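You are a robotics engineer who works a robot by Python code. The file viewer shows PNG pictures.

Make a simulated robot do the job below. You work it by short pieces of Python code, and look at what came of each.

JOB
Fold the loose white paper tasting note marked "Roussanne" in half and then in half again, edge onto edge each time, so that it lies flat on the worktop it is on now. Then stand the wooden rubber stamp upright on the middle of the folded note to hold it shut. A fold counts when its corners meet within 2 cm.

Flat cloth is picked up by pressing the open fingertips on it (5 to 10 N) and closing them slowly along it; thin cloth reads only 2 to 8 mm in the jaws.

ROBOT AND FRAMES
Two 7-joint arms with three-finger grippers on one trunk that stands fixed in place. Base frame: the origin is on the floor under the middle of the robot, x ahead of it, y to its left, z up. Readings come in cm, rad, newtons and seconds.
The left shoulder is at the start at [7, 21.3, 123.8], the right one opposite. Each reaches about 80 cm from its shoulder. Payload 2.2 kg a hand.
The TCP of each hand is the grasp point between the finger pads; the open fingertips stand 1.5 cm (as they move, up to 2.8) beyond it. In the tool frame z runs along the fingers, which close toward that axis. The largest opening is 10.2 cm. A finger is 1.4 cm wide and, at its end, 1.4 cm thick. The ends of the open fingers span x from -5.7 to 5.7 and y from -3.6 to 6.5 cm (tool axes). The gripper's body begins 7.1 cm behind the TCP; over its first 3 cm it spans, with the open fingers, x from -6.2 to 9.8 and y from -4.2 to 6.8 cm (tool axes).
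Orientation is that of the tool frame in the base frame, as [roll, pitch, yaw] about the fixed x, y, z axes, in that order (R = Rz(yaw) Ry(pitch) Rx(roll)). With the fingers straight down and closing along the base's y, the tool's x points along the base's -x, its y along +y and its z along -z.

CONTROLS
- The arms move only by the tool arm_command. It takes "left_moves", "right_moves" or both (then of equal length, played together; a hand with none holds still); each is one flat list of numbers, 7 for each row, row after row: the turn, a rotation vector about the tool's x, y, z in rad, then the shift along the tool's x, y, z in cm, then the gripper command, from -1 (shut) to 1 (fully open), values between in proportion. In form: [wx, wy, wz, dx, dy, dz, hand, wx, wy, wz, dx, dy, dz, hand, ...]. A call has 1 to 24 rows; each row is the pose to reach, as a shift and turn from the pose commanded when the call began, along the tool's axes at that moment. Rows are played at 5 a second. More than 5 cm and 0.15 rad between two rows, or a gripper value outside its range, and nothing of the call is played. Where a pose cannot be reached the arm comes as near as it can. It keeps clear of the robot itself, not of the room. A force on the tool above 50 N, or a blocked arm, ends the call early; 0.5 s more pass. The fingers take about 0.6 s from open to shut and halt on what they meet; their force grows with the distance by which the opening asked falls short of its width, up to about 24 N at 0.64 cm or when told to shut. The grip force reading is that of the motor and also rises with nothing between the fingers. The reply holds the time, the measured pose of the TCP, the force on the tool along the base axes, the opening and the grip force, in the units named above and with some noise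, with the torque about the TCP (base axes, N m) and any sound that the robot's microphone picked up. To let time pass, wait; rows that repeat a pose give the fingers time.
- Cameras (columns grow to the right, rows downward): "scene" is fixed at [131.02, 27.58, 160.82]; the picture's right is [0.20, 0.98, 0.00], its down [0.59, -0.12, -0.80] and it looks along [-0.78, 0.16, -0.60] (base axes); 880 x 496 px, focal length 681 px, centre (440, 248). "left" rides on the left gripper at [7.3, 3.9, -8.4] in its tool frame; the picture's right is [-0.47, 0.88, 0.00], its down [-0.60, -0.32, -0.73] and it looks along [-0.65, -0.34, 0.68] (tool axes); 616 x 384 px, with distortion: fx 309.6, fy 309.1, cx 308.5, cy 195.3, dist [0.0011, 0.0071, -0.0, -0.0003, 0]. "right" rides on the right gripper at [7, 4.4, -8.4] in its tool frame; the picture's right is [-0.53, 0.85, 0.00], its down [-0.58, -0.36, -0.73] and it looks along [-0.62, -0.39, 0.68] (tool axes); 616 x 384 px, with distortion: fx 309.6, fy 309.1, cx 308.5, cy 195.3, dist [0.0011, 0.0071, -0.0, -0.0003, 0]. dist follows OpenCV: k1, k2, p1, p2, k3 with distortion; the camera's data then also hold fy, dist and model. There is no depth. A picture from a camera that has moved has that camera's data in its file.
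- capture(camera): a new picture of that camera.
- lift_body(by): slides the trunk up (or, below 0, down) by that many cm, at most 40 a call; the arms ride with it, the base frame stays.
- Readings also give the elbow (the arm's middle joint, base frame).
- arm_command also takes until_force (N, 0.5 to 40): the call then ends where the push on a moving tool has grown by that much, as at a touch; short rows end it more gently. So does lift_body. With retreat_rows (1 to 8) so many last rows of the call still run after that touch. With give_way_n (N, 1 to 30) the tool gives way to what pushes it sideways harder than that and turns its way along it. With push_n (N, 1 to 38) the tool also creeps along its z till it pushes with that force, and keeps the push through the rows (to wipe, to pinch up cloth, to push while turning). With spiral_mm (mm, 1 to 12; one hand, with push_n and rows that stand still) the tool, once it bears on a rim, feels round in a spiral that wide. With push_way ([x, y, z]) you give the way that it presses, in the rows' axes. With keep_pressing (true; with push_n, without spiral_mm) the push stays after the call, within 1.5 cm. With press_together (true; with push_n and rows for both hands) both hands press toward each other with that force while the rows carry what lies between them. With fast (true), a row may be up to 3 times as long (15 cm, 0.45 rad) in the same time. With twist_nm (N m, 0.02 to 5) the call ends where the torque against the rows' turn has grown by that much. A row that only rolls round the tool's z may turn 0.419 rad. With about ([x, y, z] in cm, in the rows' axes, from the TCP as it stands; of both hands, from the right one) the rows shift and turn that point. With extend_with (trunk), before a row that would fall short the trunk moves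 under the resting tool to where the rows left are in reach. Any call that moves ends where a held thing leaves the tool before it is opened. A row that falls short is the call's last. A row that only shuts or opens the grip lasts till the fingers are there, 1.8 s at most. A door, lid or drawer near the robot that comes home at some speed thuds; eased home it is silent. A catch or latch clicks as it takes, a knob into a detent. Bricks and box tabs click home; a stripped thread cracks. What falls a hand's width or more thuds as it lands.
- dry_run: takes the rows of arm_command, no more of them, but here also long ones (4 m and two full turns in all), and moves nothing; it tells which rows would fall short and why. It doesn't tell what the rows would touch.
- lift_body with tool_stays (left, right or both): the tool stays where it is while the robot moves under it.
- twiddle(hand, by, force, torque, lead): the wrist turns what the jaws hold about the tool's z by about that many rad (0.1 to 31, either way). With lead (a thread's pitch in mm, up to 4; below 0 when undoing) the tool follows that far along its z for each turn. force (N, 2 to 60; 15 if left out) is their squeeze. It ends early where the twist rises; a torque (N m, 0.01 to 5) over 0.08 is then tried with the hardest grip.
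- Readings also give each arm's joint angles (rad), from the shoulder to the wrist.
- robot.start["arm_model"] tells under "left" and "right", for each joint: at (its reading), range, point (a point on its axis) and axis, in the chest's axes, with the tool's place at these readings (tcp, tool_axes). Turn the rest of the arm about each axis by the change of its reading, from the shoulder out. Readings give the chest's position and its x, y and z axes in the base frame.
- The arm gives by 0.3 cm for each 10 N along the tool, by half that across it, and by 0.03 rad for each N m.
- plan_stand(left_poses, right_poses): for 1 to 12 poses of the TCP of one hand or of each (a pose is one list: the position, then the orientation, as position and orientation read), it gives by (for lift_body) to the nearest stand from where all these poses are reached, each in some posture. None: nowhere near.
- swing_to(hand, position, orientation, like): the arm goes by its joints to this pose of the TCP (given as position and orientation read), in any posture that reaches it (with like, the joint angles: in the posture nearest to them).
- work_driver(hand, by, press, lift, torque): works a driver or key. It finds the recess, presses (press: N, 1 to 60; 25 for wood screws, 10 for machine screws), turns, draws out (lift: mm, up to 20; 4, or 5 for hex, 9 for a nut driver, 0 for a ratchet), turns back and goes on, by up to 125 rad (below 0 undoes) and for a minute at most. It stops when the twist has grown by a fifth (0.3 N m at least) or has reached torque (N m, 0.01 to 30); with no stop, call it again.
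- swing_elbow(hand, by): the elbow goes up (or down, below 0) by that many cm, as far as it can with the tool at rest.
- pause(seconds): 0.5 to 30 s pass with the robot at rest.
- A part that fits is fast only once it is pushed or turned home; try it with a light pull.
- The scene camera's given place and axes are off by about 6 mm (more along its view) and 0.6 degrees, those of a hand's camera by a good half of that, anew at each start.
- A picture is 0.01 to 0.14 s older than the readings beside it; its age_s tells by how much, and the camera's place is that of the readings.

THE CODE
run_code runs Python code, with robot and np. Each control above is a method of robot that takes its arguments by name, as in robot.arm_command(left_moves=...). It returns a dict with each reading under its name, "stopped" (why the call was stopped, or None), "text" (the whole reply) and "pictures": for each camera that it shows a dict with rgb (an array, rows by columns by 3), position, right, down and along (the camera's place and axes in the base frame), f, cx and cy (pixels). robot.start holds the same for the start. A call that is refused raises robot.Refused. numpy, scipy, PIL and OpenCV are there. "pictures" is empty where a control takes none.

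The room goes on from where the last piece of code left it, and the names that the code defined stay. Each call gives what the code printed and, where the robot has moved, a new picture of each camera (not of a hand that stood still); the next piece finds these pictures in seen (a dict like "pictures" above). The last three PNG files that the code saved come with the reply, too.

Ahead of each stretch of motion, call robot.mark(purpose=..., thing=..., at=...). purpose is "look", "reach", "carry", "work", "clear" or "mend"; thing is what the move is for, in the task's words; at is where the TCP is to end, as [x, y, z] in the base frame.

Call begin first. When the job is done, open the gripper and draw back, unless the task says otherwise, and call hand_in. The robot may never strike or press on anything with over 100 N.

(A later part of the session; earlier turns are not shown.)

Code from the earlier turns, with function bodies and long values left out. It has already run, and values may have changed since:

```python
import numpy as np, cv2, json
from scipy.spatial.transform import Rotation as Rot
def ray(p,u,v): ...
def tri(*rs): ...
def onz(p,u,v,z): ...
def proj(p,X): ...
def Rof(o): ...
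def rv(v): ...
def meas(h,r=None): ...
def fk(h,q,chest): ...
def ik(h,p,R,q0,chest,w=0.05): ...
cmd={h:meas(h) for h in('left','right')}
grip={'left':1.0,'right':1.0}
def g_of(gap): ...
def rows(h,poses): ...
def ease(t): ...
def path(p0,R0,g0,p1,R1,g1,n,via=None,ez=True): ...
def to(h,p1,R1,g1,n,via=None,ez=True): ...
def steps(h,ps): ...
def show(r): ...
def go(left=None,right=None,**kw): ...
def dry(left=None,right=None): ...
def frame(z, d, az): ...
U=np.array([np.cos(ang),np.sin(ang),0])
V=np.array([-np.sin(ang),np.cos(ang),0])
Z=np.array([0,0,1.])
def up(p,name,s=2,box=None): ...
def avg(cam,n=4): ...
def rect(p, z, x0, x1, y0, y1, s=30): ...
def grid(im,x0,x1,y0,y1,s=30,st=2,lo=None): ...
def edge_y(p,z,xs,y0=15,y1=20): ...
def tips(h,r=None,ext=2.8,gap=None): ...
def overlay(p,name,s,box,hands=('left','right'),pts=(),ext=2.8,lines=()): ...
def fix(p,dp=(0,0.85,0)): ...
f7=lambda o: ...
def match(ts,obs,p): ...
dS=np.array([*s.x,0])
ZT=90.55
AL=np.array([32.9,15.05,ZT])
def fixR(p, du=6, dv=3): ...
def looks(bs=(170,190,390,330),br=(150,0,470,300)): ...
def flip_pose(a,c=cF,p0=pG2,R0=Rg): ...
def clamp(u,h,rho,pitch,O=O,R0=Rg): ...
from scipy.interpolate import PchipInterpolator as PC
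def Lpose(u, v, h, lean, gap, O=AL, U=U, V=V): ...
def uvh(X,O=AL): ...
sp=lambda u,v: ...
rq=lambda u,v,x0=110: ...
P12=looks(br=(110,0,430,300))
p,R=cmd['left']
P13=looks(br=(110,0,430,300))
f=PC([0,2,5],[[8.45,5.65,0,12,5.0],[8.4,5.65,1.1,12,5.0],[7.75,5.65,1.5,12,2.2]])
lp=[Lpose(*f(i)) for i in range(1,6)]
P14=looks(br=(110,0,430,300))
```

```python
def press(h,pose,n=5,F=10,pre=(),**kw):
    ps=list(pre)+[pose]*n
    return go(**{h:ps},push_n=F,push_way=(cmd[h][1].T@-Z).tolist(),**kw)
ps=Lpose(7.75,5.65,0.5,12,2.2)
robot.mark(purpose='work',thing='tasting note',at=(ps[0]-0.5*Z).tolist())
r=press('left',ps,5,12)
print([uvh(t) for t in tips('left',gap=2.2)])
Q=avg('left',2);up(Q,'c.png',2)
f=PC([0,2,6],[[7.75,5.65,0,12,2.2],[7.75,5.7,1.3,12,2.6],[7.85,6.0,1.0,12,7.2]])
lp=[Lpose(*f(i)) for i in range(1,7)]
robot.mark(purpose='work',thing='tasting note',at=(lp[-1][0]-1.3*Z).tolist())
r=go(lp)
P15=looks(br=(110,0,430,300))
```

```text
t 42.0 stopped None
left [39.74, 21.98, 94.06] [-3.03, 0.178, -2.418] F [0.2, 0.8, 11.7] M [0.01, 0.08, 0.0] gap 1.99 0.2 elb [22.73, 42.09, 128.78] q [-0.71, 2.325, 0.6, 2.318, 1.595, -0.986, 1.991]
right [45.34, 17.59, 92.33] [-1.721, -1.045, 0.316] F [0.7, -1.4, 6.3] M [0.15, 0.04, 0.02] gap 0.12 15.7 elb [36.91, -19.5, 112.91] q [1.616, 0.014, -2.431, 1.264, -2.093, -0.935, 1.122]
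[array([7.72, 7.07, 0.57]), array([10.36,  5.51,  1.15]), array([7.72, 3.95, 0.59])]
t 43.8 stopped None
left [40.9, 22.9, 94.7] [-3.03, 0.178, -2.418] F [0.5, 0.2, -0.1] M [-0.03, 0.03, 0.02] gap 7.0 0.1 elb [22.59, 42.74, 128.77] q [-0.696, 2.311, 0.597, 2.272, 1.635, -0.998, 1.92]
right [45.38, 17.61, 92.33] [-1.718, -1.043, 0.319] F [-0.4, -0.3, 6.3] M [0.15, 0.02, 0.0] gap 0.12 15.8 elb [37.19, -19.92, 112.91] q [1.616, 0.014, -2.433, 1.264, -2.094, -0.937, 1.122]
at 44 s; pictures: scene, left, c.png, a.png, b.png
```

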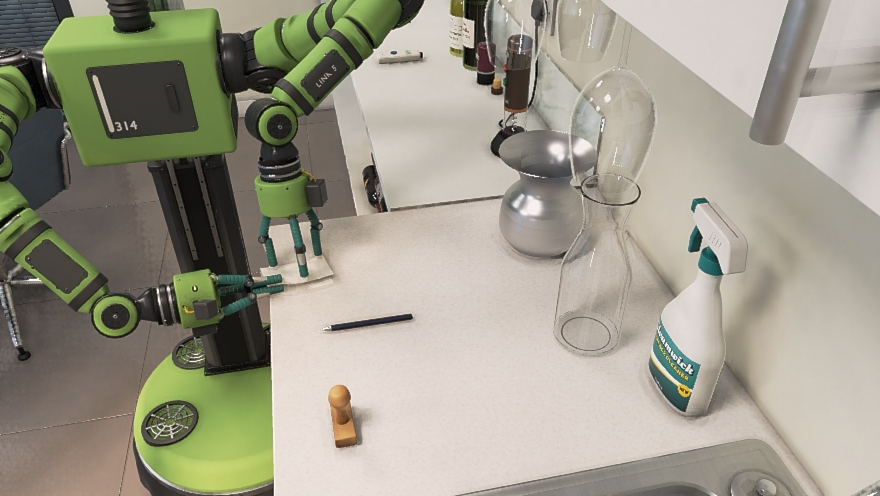

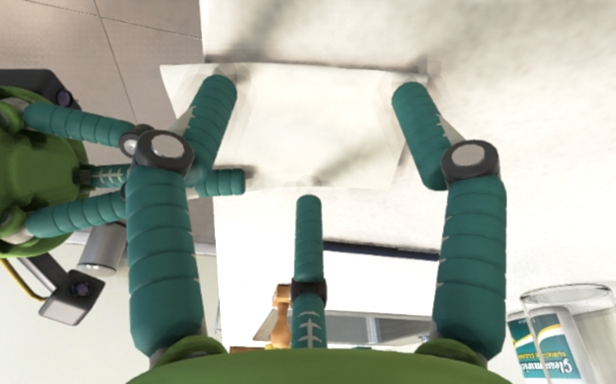

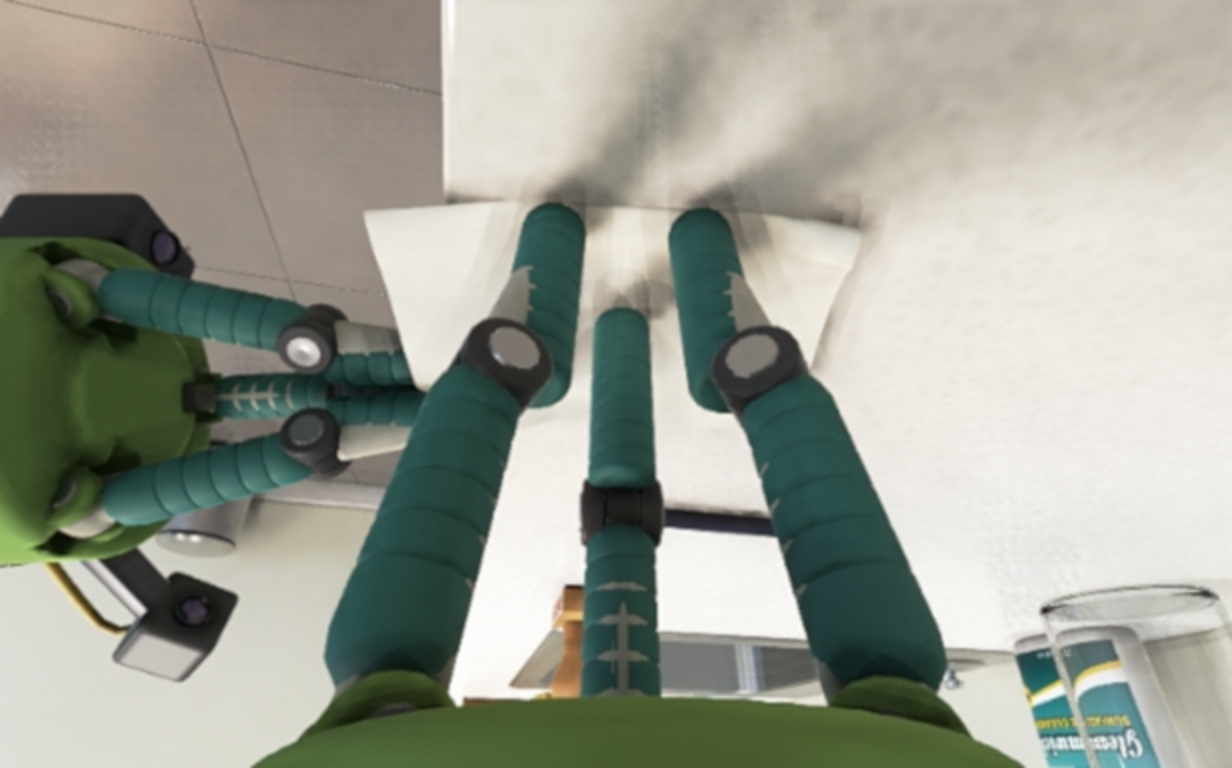

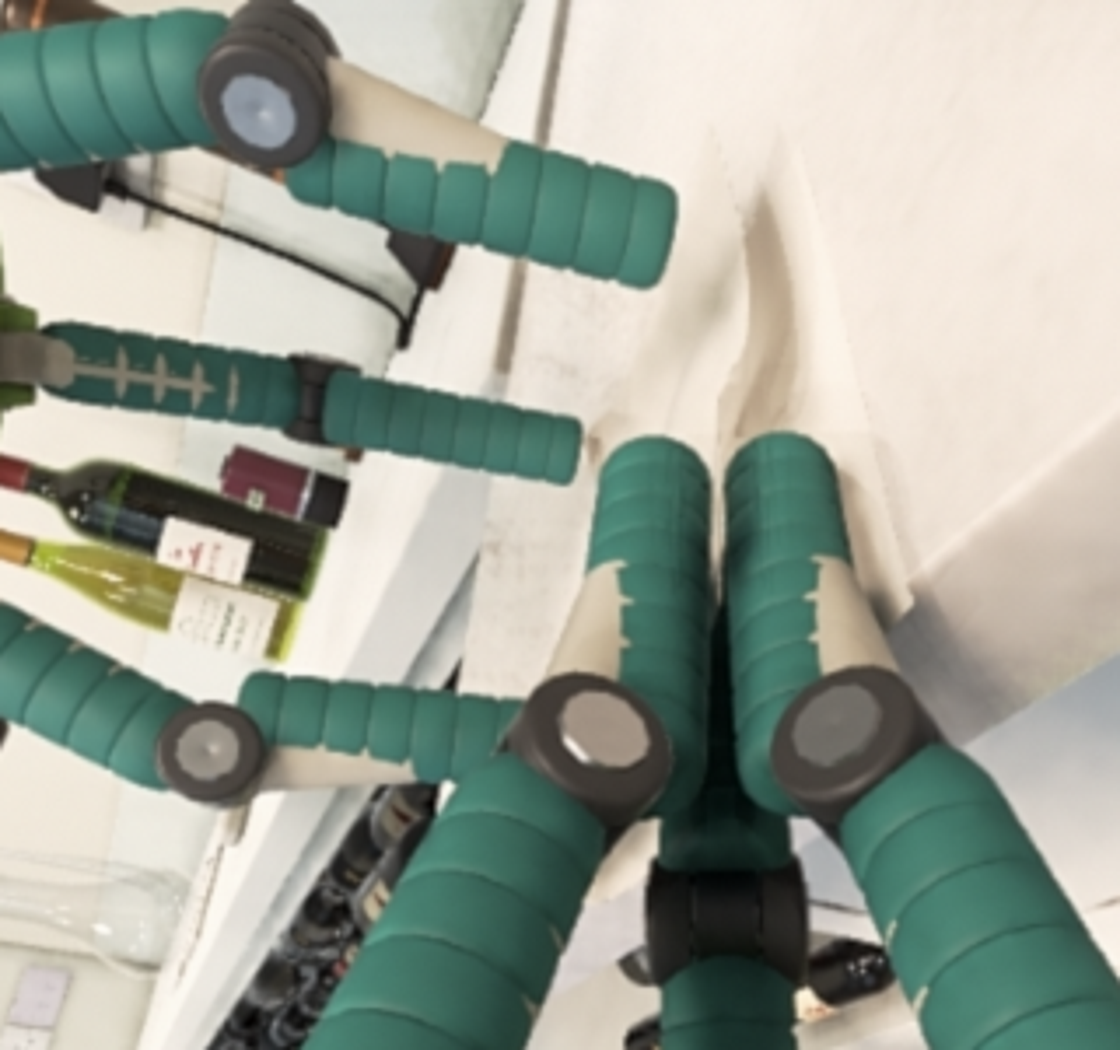

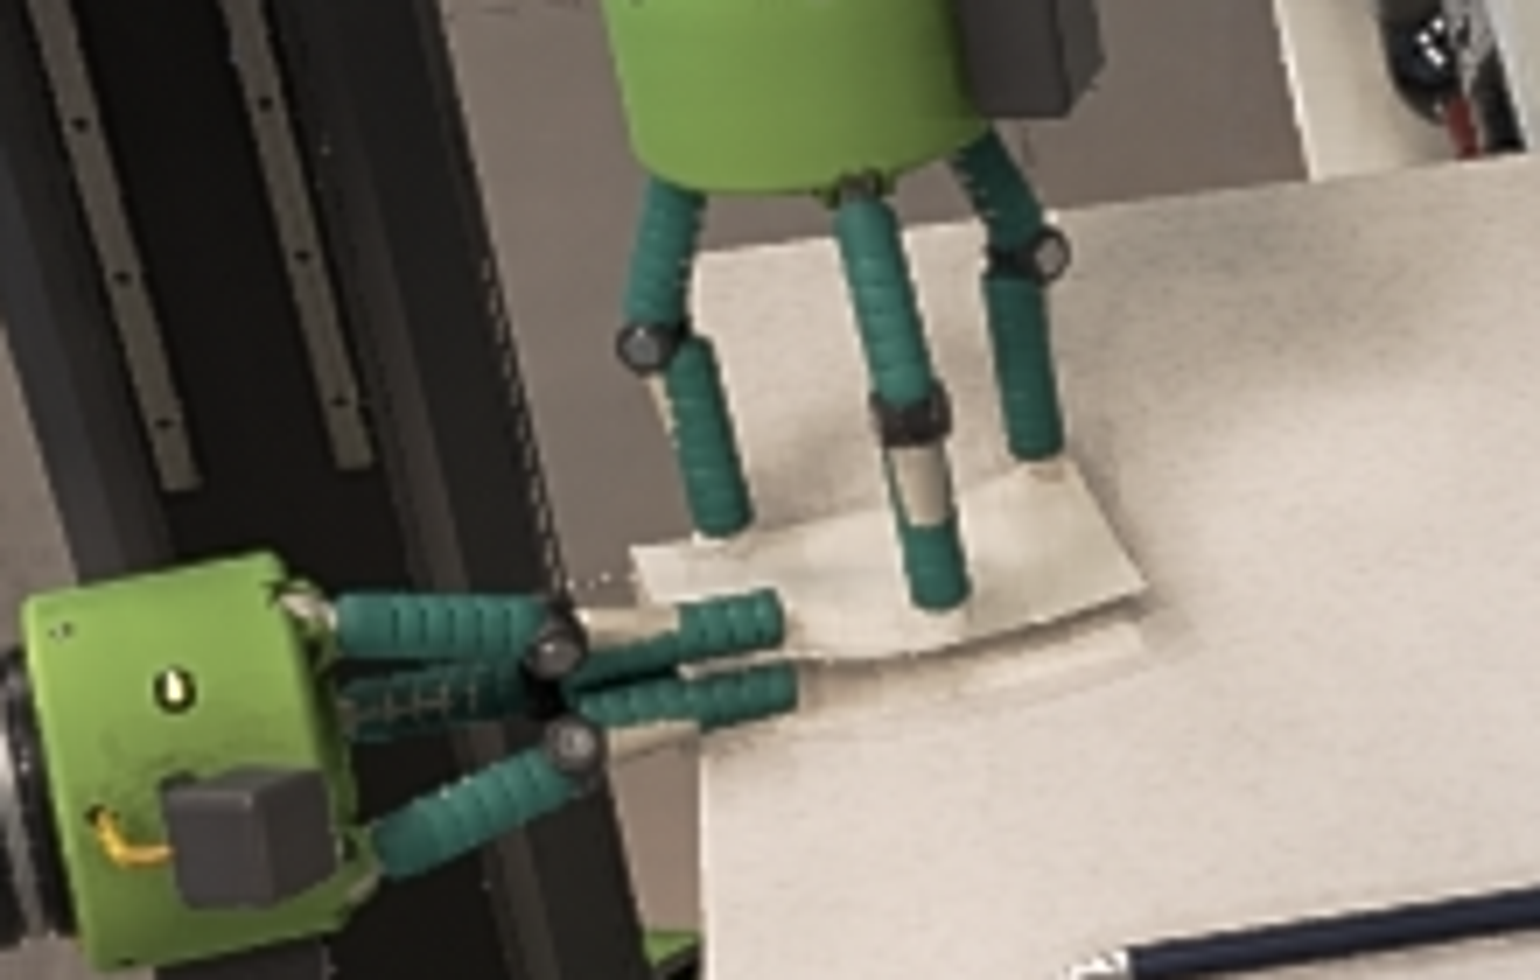

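```python
ps=Lpose(7.8,6.05,0.1,12,7.2)
robot.mark(purpose='work',thing='tasting note',at=(ps[0]-0.5*Z).tolist())
r=press('left',ps,5,10,keep_pressing=True)
print([uvh(t) for t in tips('left',gap=7.2)])
p0,R0=meas('right')[0],cmd['right'][1];cmd['right']=(p0,R0)
g1=g_of(1.2)
rp=[(p0+0.45*Z,R0,g_of(0.5)),(p0+0.65*Z,R0,g1),(p0+0.65*Z,R0,g1)]+[(p0+0.65*Z-R0[:,2]*s,R0,g1) for s in(0.6,1.6,2.8,4.0,4.8)]
robot.mark(purpose='clear',thing='tasting note',at=rp[-1][0].tolist())
r=go(right=rp)
P16=looks(br=(110,0,430,300))
up(P16['left'],'c.png',2)
```

```text
t 45.0 stopped None
left [40.96, 22.91, 93.87] [-3.039, 0.18, -2.423] F [0.1, 1.2, 12.4] M [-0.1, 0.25, 0.0] gap 7.0 2.8 elb [23.3, 42.49, 128.43] q [-0.721, 2.325, 0.588, 2.265, 1.616, -0.981, 1.929]
right [45.35, 17.6, 92.33] [-1.72, -1.043, 0.318] F [-0.4, 0.2, 4.8] M [0.12, 0.0, -0.02] gap 0.12 16.6 elb [37.35, -20.1, 113.06] q [1.616, 0.014, -2.431, 1.262, -2.093, -0.935, 1.121]
[array([7.87, 9.95, 0.15]), array([14.17,  6.2 ,  1.46]), array([7.85, 2.5 , 0.13])]
t 47.3 stopped None
left [40.96, 22.93, 93.88] [-3.036, 0.179, -2.419] F [0.1, 0.9, 12.1] M [-0.04, 0.24, -0.03] gap 6.93 2.8 elb [22.94, 42.51, 128.37] q [-0.719, 2.321, 0.592, 2.267, 1.618, -0.986, 1.927]
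right [46.23, 12.82, 93.23] [-1.739, -1.041, 0.331] F [0.4, -0.2, -0.2] M [-0.02, -0.01, 0.03] gap 0.99 0.1 elb [37.06, -25.04, 112.76] q [1.6, 0.202, -2.313, 1.347, -2.33, -0.888, 1.218]
at 47 s; pictures: scene, right, left, a.png, b.png, c.png
```

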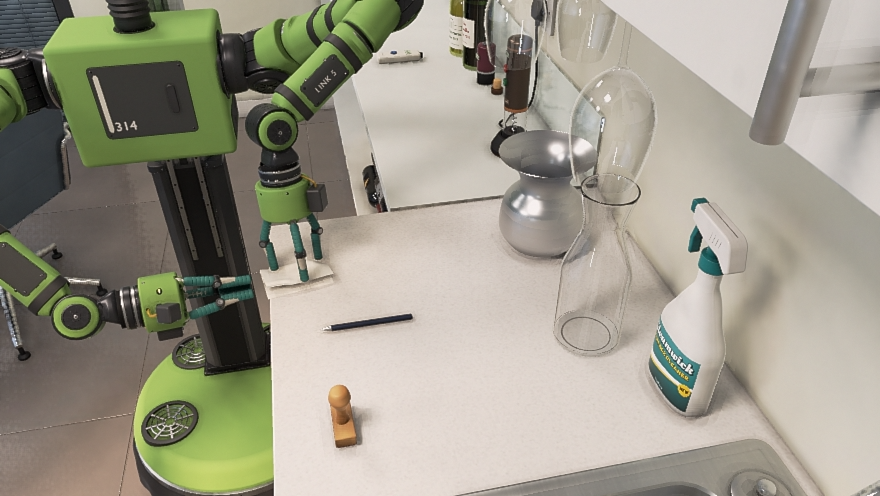

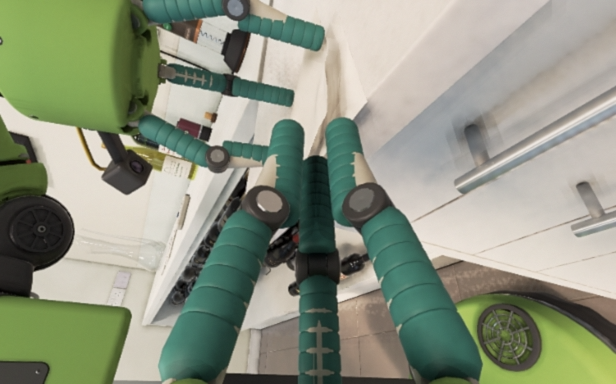

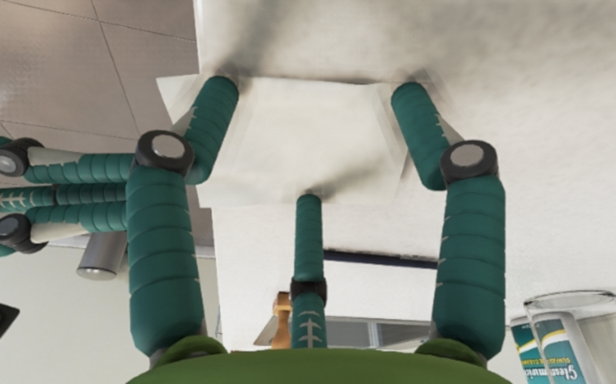

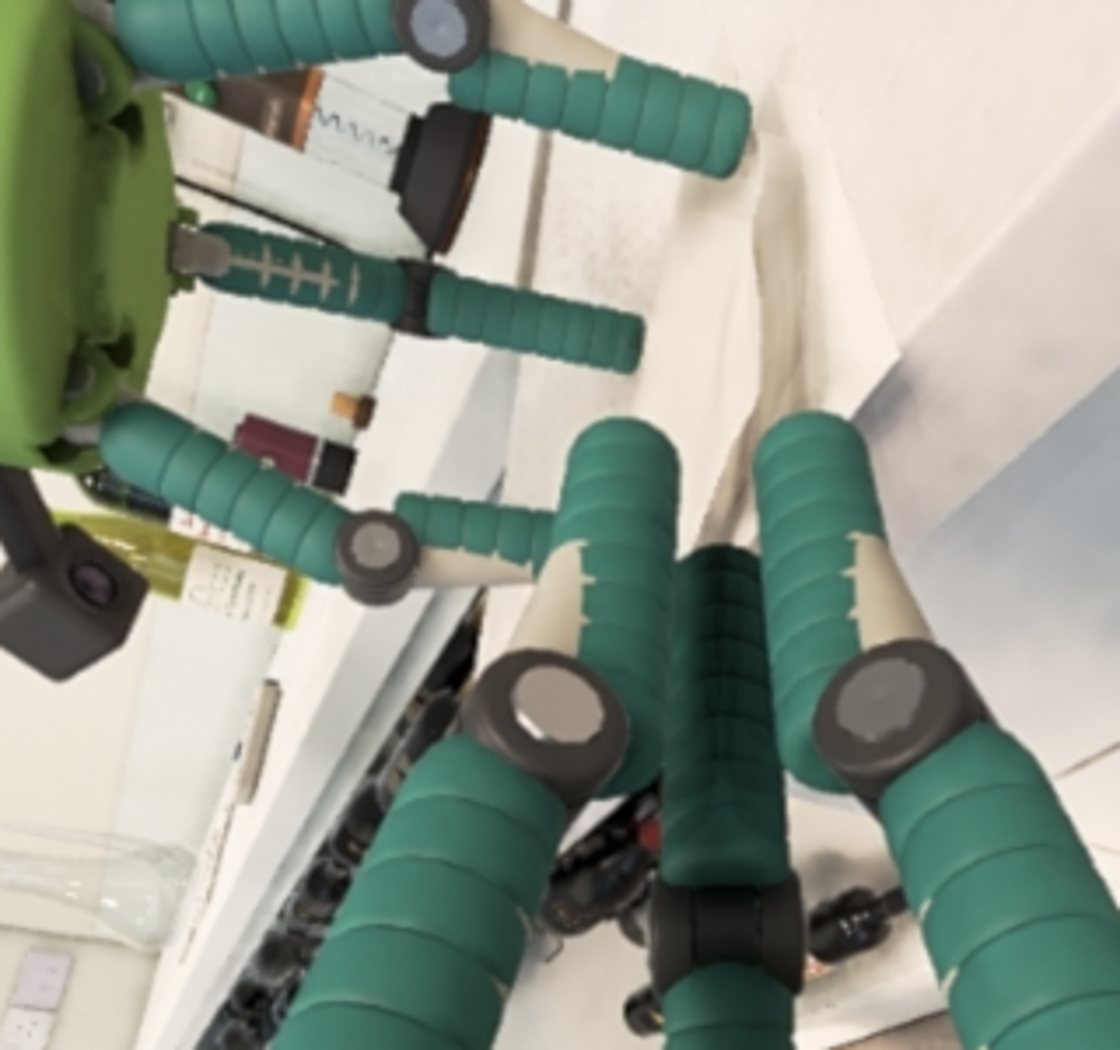

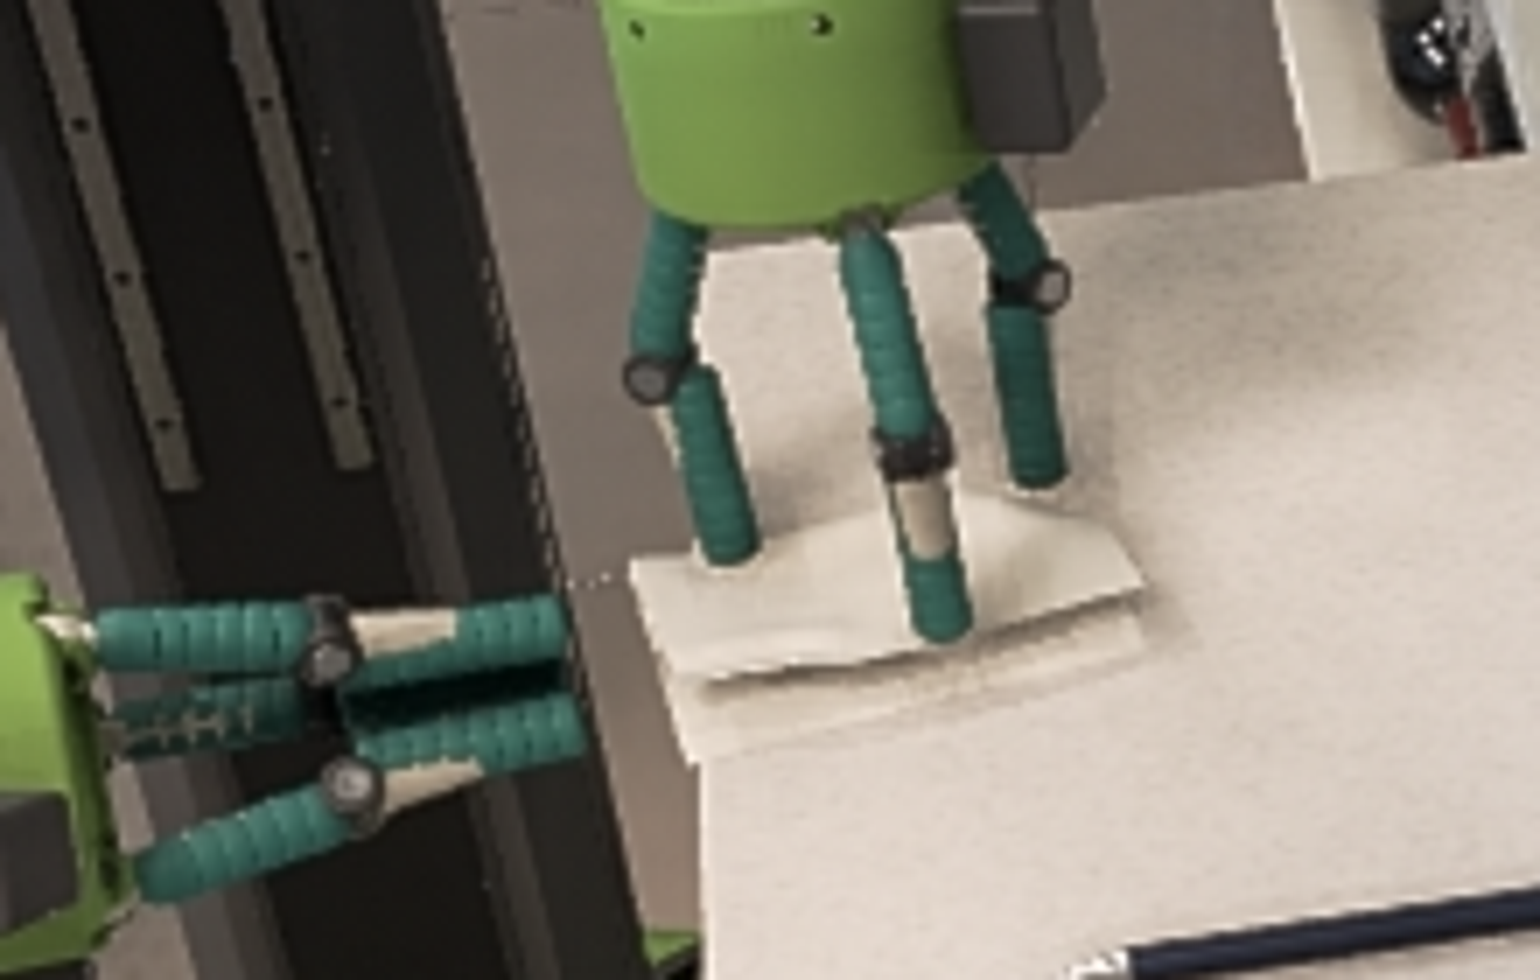

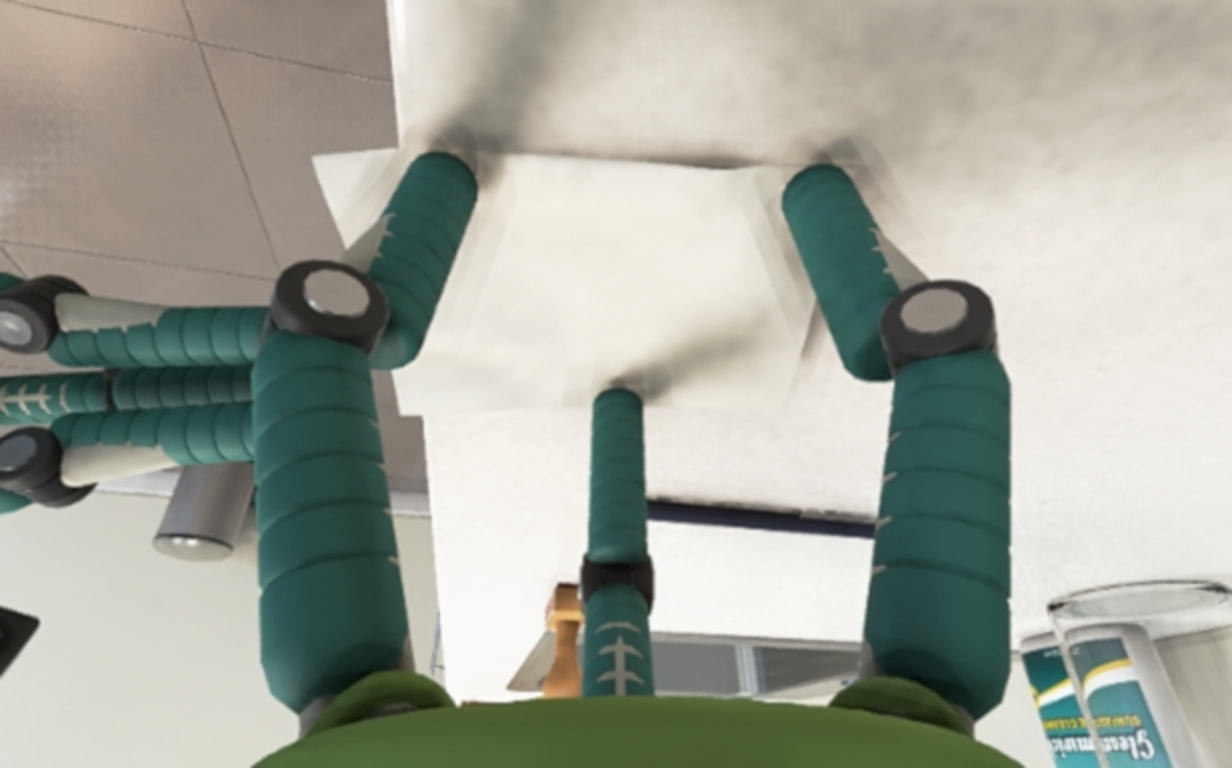

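```python
a2=np.radians(15);U2=np.array([np.cos(a2),np.sin(a2),0]);V2=np.array([-np.sin(a2),np.cos(a2),0])
RL2=frame(-Z,U2,210);turn=np.radians(94.2)
RLs=rv(-Z*turn)@RL2
pD=AL+11.8*U+4.6*V;pD[2]=96.6
cmd['left']=(meas('left')[0],cmd['left'][1])
p0,R0=cmd['left'];g0=grip['left']
n=22
w=Rot.from_matrix(RLs@R0.T).as_rotvec()
lp=[]
for i in range(1,n+1):
    t=i/n;s=0.4*np.clip((t-0.12)/0.88,0,1)+0.6*ease(np.clip((t-0.12)/0.88,0,1))
    p=p0+(pD-p0)*s;p[2]=float(PC([0,0.3,0.75,1],[p0[2],97.6,97.8,pD[2]])(t))
    lp.append((p,rv(w*s)@R0,g0+(g_of(2.4)-g0)*s))
A2=np.array([33.0,15.2,ZT]);Rg2=frame(V2,Z,150)
pR2=A2+1.4*U2-5.7*V2;pR2[2]=91.7
p0,R0=cmd['right'];rp=[]
Rmid=rv(-U2*np.radians(0))@rv(V2*np.pi)@Rg2
dw=Rot.from_matrix(R0@Rmid.T).as_rotvec()
for i in range(1,n+1):
    t=i/n;s=ease(t)
    rp.append((p0+(pR2-p0)*s-1.0*np.sin(np.pi*t)*V2,rv(dw*(1-t))@rv(V2*np.pi*(1-t))@Rg2,grip['right']+(g_of(4.0)-grip['right'])*s))
print(steps('left',lp),steps('right',rp));dry(lp,rp)
robot.mark(purpose='reach',thing='tasting note',at=pD.tolist())
r=go(lp,rp)
P17=looks(br=(110,0,430,300))
up(P17['left'],'c.png',2)
```

```text
(np.float64(0.7872433279344193), 0.10611990273915019) (np.float64(0.7434966227861126), 0.1430386331607956)
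right hand would fall short: row 22 (row 22: joint 3, 7 at its end (1 is at the shoulder); short by 0.2 cm and 0.908 rad; another posture of the arm reaches the last pose; with extend_with the robot looks for a place from which the rows are in reach)
t 53.4 stopped None
left [43.58, 21.65, 96.23] [-3.141, -0.001, 2.282] F [-0.2, -0.1, -0.4] M [0.03, 0.03, -0.02] gap 2.15 0.1 elb [25.66, 40.93, 126.52] q [-0.88, 2.349, 0.815, 1.976, 1.937, -1.204, 0.073]
right [36.0, 10.01, 91.51] [1.558, 1.047, -2.897] F [-0.1, -0.1, -0.5] M [0.02, 0.03, -0.01] gap 3.75 0.0 elb [33.84, -33.19, 106.4] q [1.358, 0.48, -2.061, 1.716, -2.642, -0.698, -1.986]
at 53 s; pictures: scene, right, left, a.png, b.png, c.png
```

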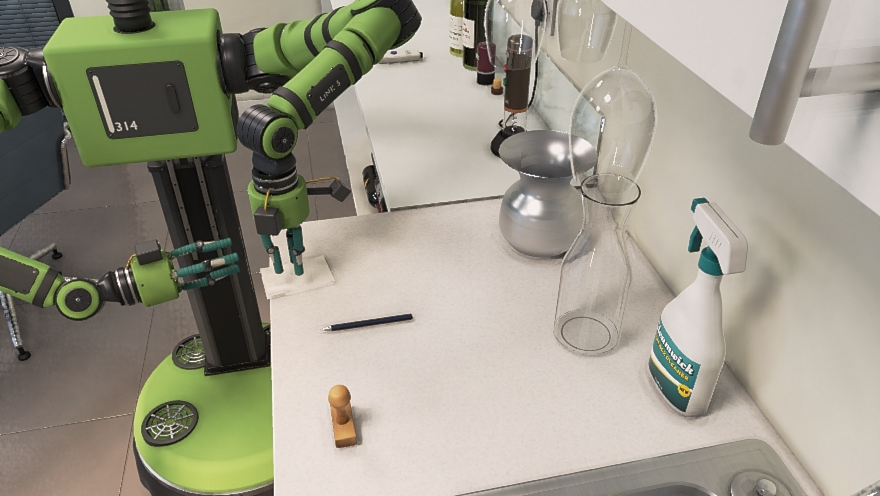

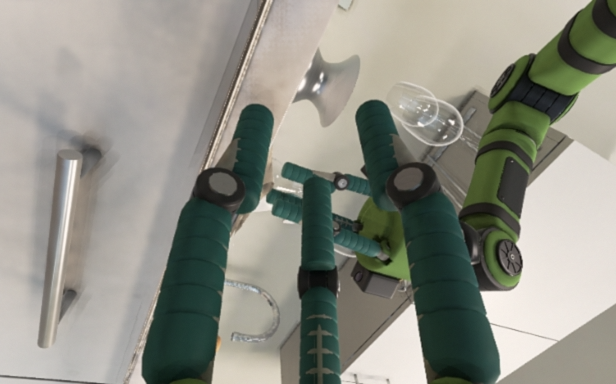

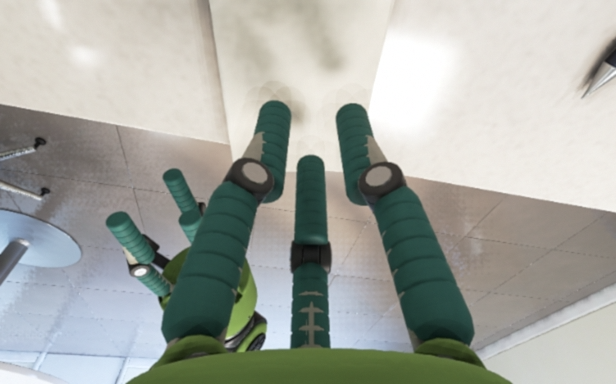

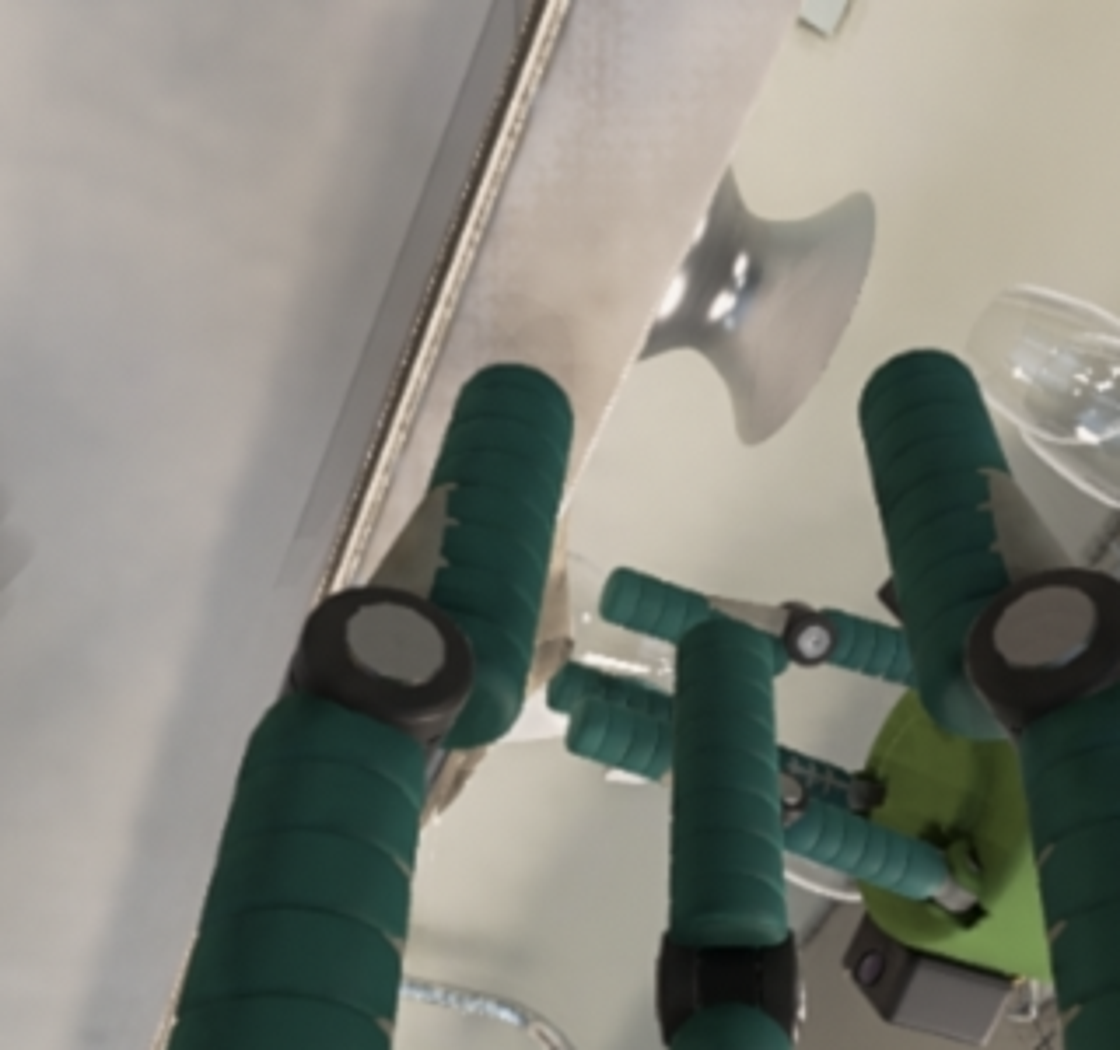

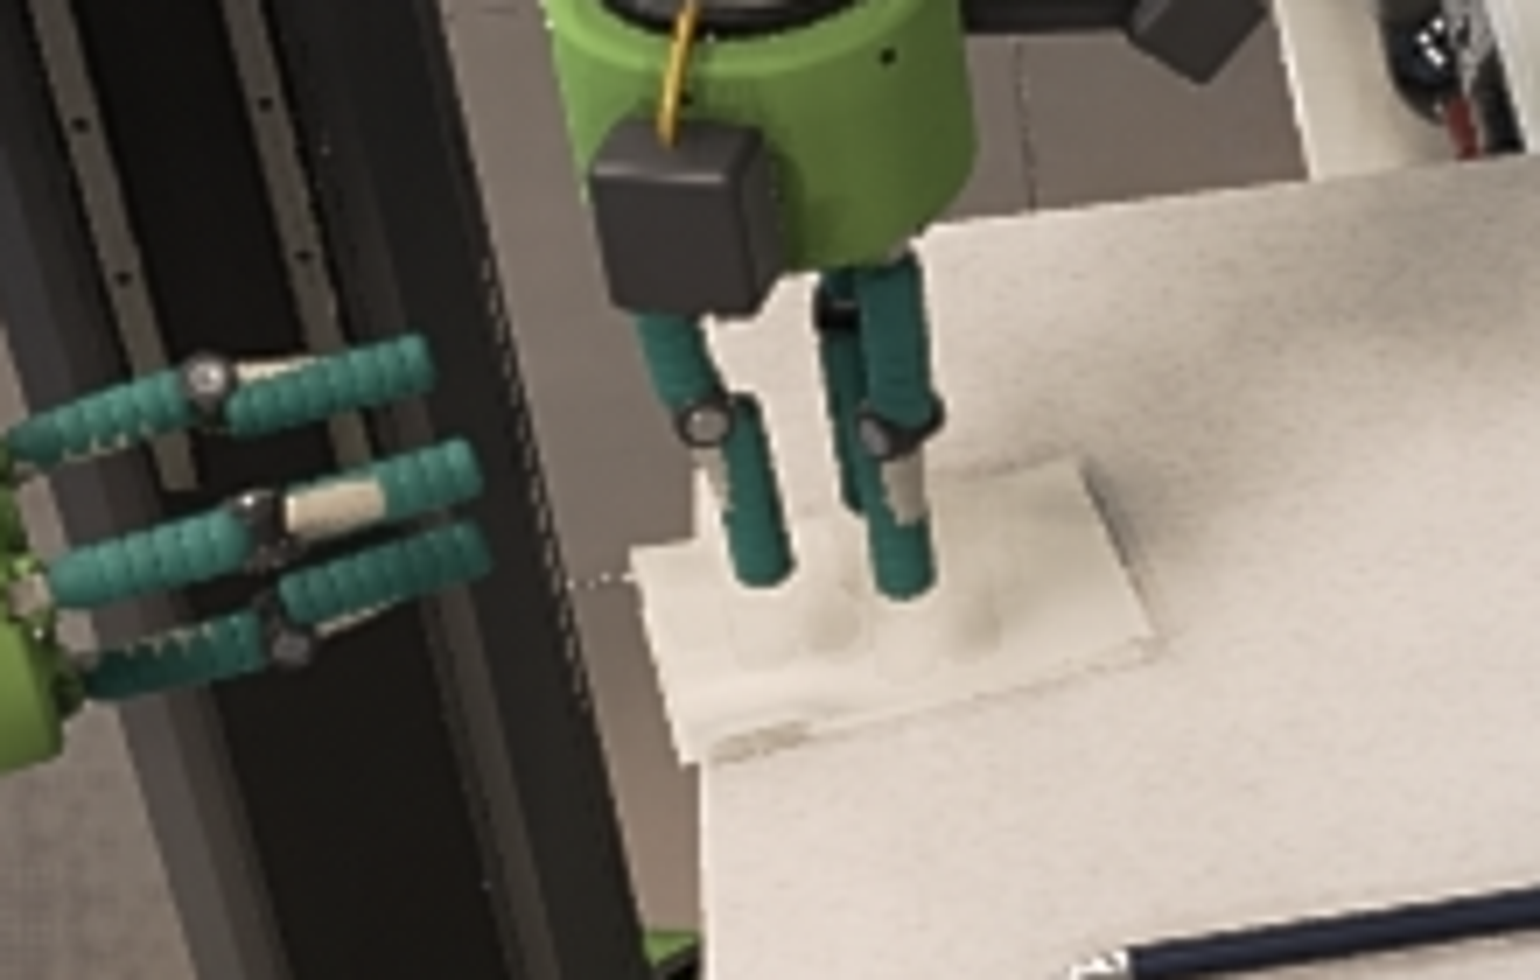

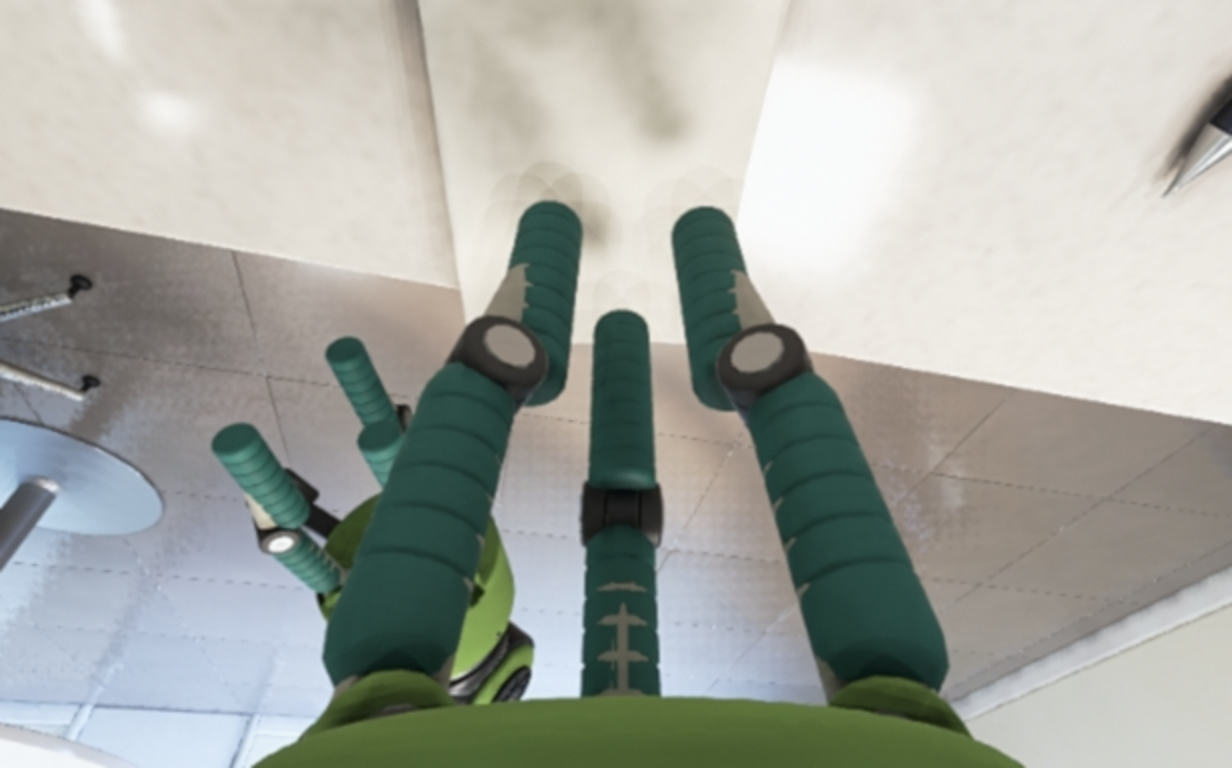

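```python
Sx=fix(P17['scene'],dS)
for k,px,h in(('crease far',(1078,460),.35),("B'",(1150,655),0),("A'",(1155,637),.4),('crease near',(633,552),.5),('B',(690,765),0)):print(k,uvh(onz(Sx,*sp(*px),ZT+h)))
p0,R0=cmd['left'];p1=p0.copy();p1[2]=94.2
robot.mark(purpose='reach',thing='tasting note',at=[p1[0],p1[1],93.9])
r=press('left',(p1,R0,grip['left']),2,4,pre=to('left',p1,None,None,4)[:-1])
Cf=AL+7.35*U+10.45*V
p0=cmd['left'][0];Rt=rv(Z*turn)
p1=A2+Rt@(p0-Cf);p1[2]=p0[2]
print(p0,p1)
n=16
lp=to('left',p1,RL2,None,n,via=(p0+p1)/2+[0,1.5,0]);print(steps('left',lp))
robot.mark(purpose='work',thing='tasting note',at=p1.tolist())
r=go(lp,push_n=4,push_way=(cmd['left'][1].T@-Z).tolist())
P18=looks(bs=(150,190,370,330),br=(150,0,470,300))
up(P18['left'],'c.png',2)
```

```text
crease far [ 7.4  10.71  0.35]
B' [14.71 10.47  0.  ]
A' [14.61 10.66  0.4 ]
crease near [7.1  0.17 0.5 ]
B [14.53 -0.    0.  ]
t 54.9 stopped None
left [43.62, 21.77, 93.89] [3.139, 0.001, 2.279] F [-0.7, 3.2, 14.3] M [0.09, 0.16, 0.0] gap 2.15 0.0 elb [26.39, 40.71, 125.49] q [-0.929, 2.361, 0.789, 1.979, 1.888, -1.145, 0.091]
right [35.74, 9.98, 91.58] [1.556, 1.05, -2.897] F [0.1, -0.9, -0.2] M [-0.05, 0.03, -0.01] gap 3.75 0.0 elb [33.84, -33.19, 106.4] q [1.356, 0.482, -2.061, 1.714, -2.642, -0.698, -1.988]
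[43.62 21.77 93.89] [37.51 21.   93.89]
(np.float64(0.5109970453702308), 0.13563023498594953)
t 58.6 stopped None
left [37.56, 20.95, 93.92] [-3.14, -0.003, -2.359] F [-0.4, 1.5, 4.8] M [0.07, 0.02, -0.03] gap 2.15 0.0 elb [23.83, 39.79, 130.2] q [-0.684, 2.421, 0.545, 2.238, 1.932, -0.953, 1.845]
right [35.85, 9.94, 91.42] [1.557, 1.047, -2.897] F [0.8, -1.2, -0.6] M [0.02, 0.0, 0.05] gap 3.75 0.1 elb [33.84, -33.19, 106.4] q [1.356, 0.482, -2.061, 1.716, -2.642, -0.698, -1.988]
at 59 s; pictures: scene, left, a.png, b.png, c.png
```

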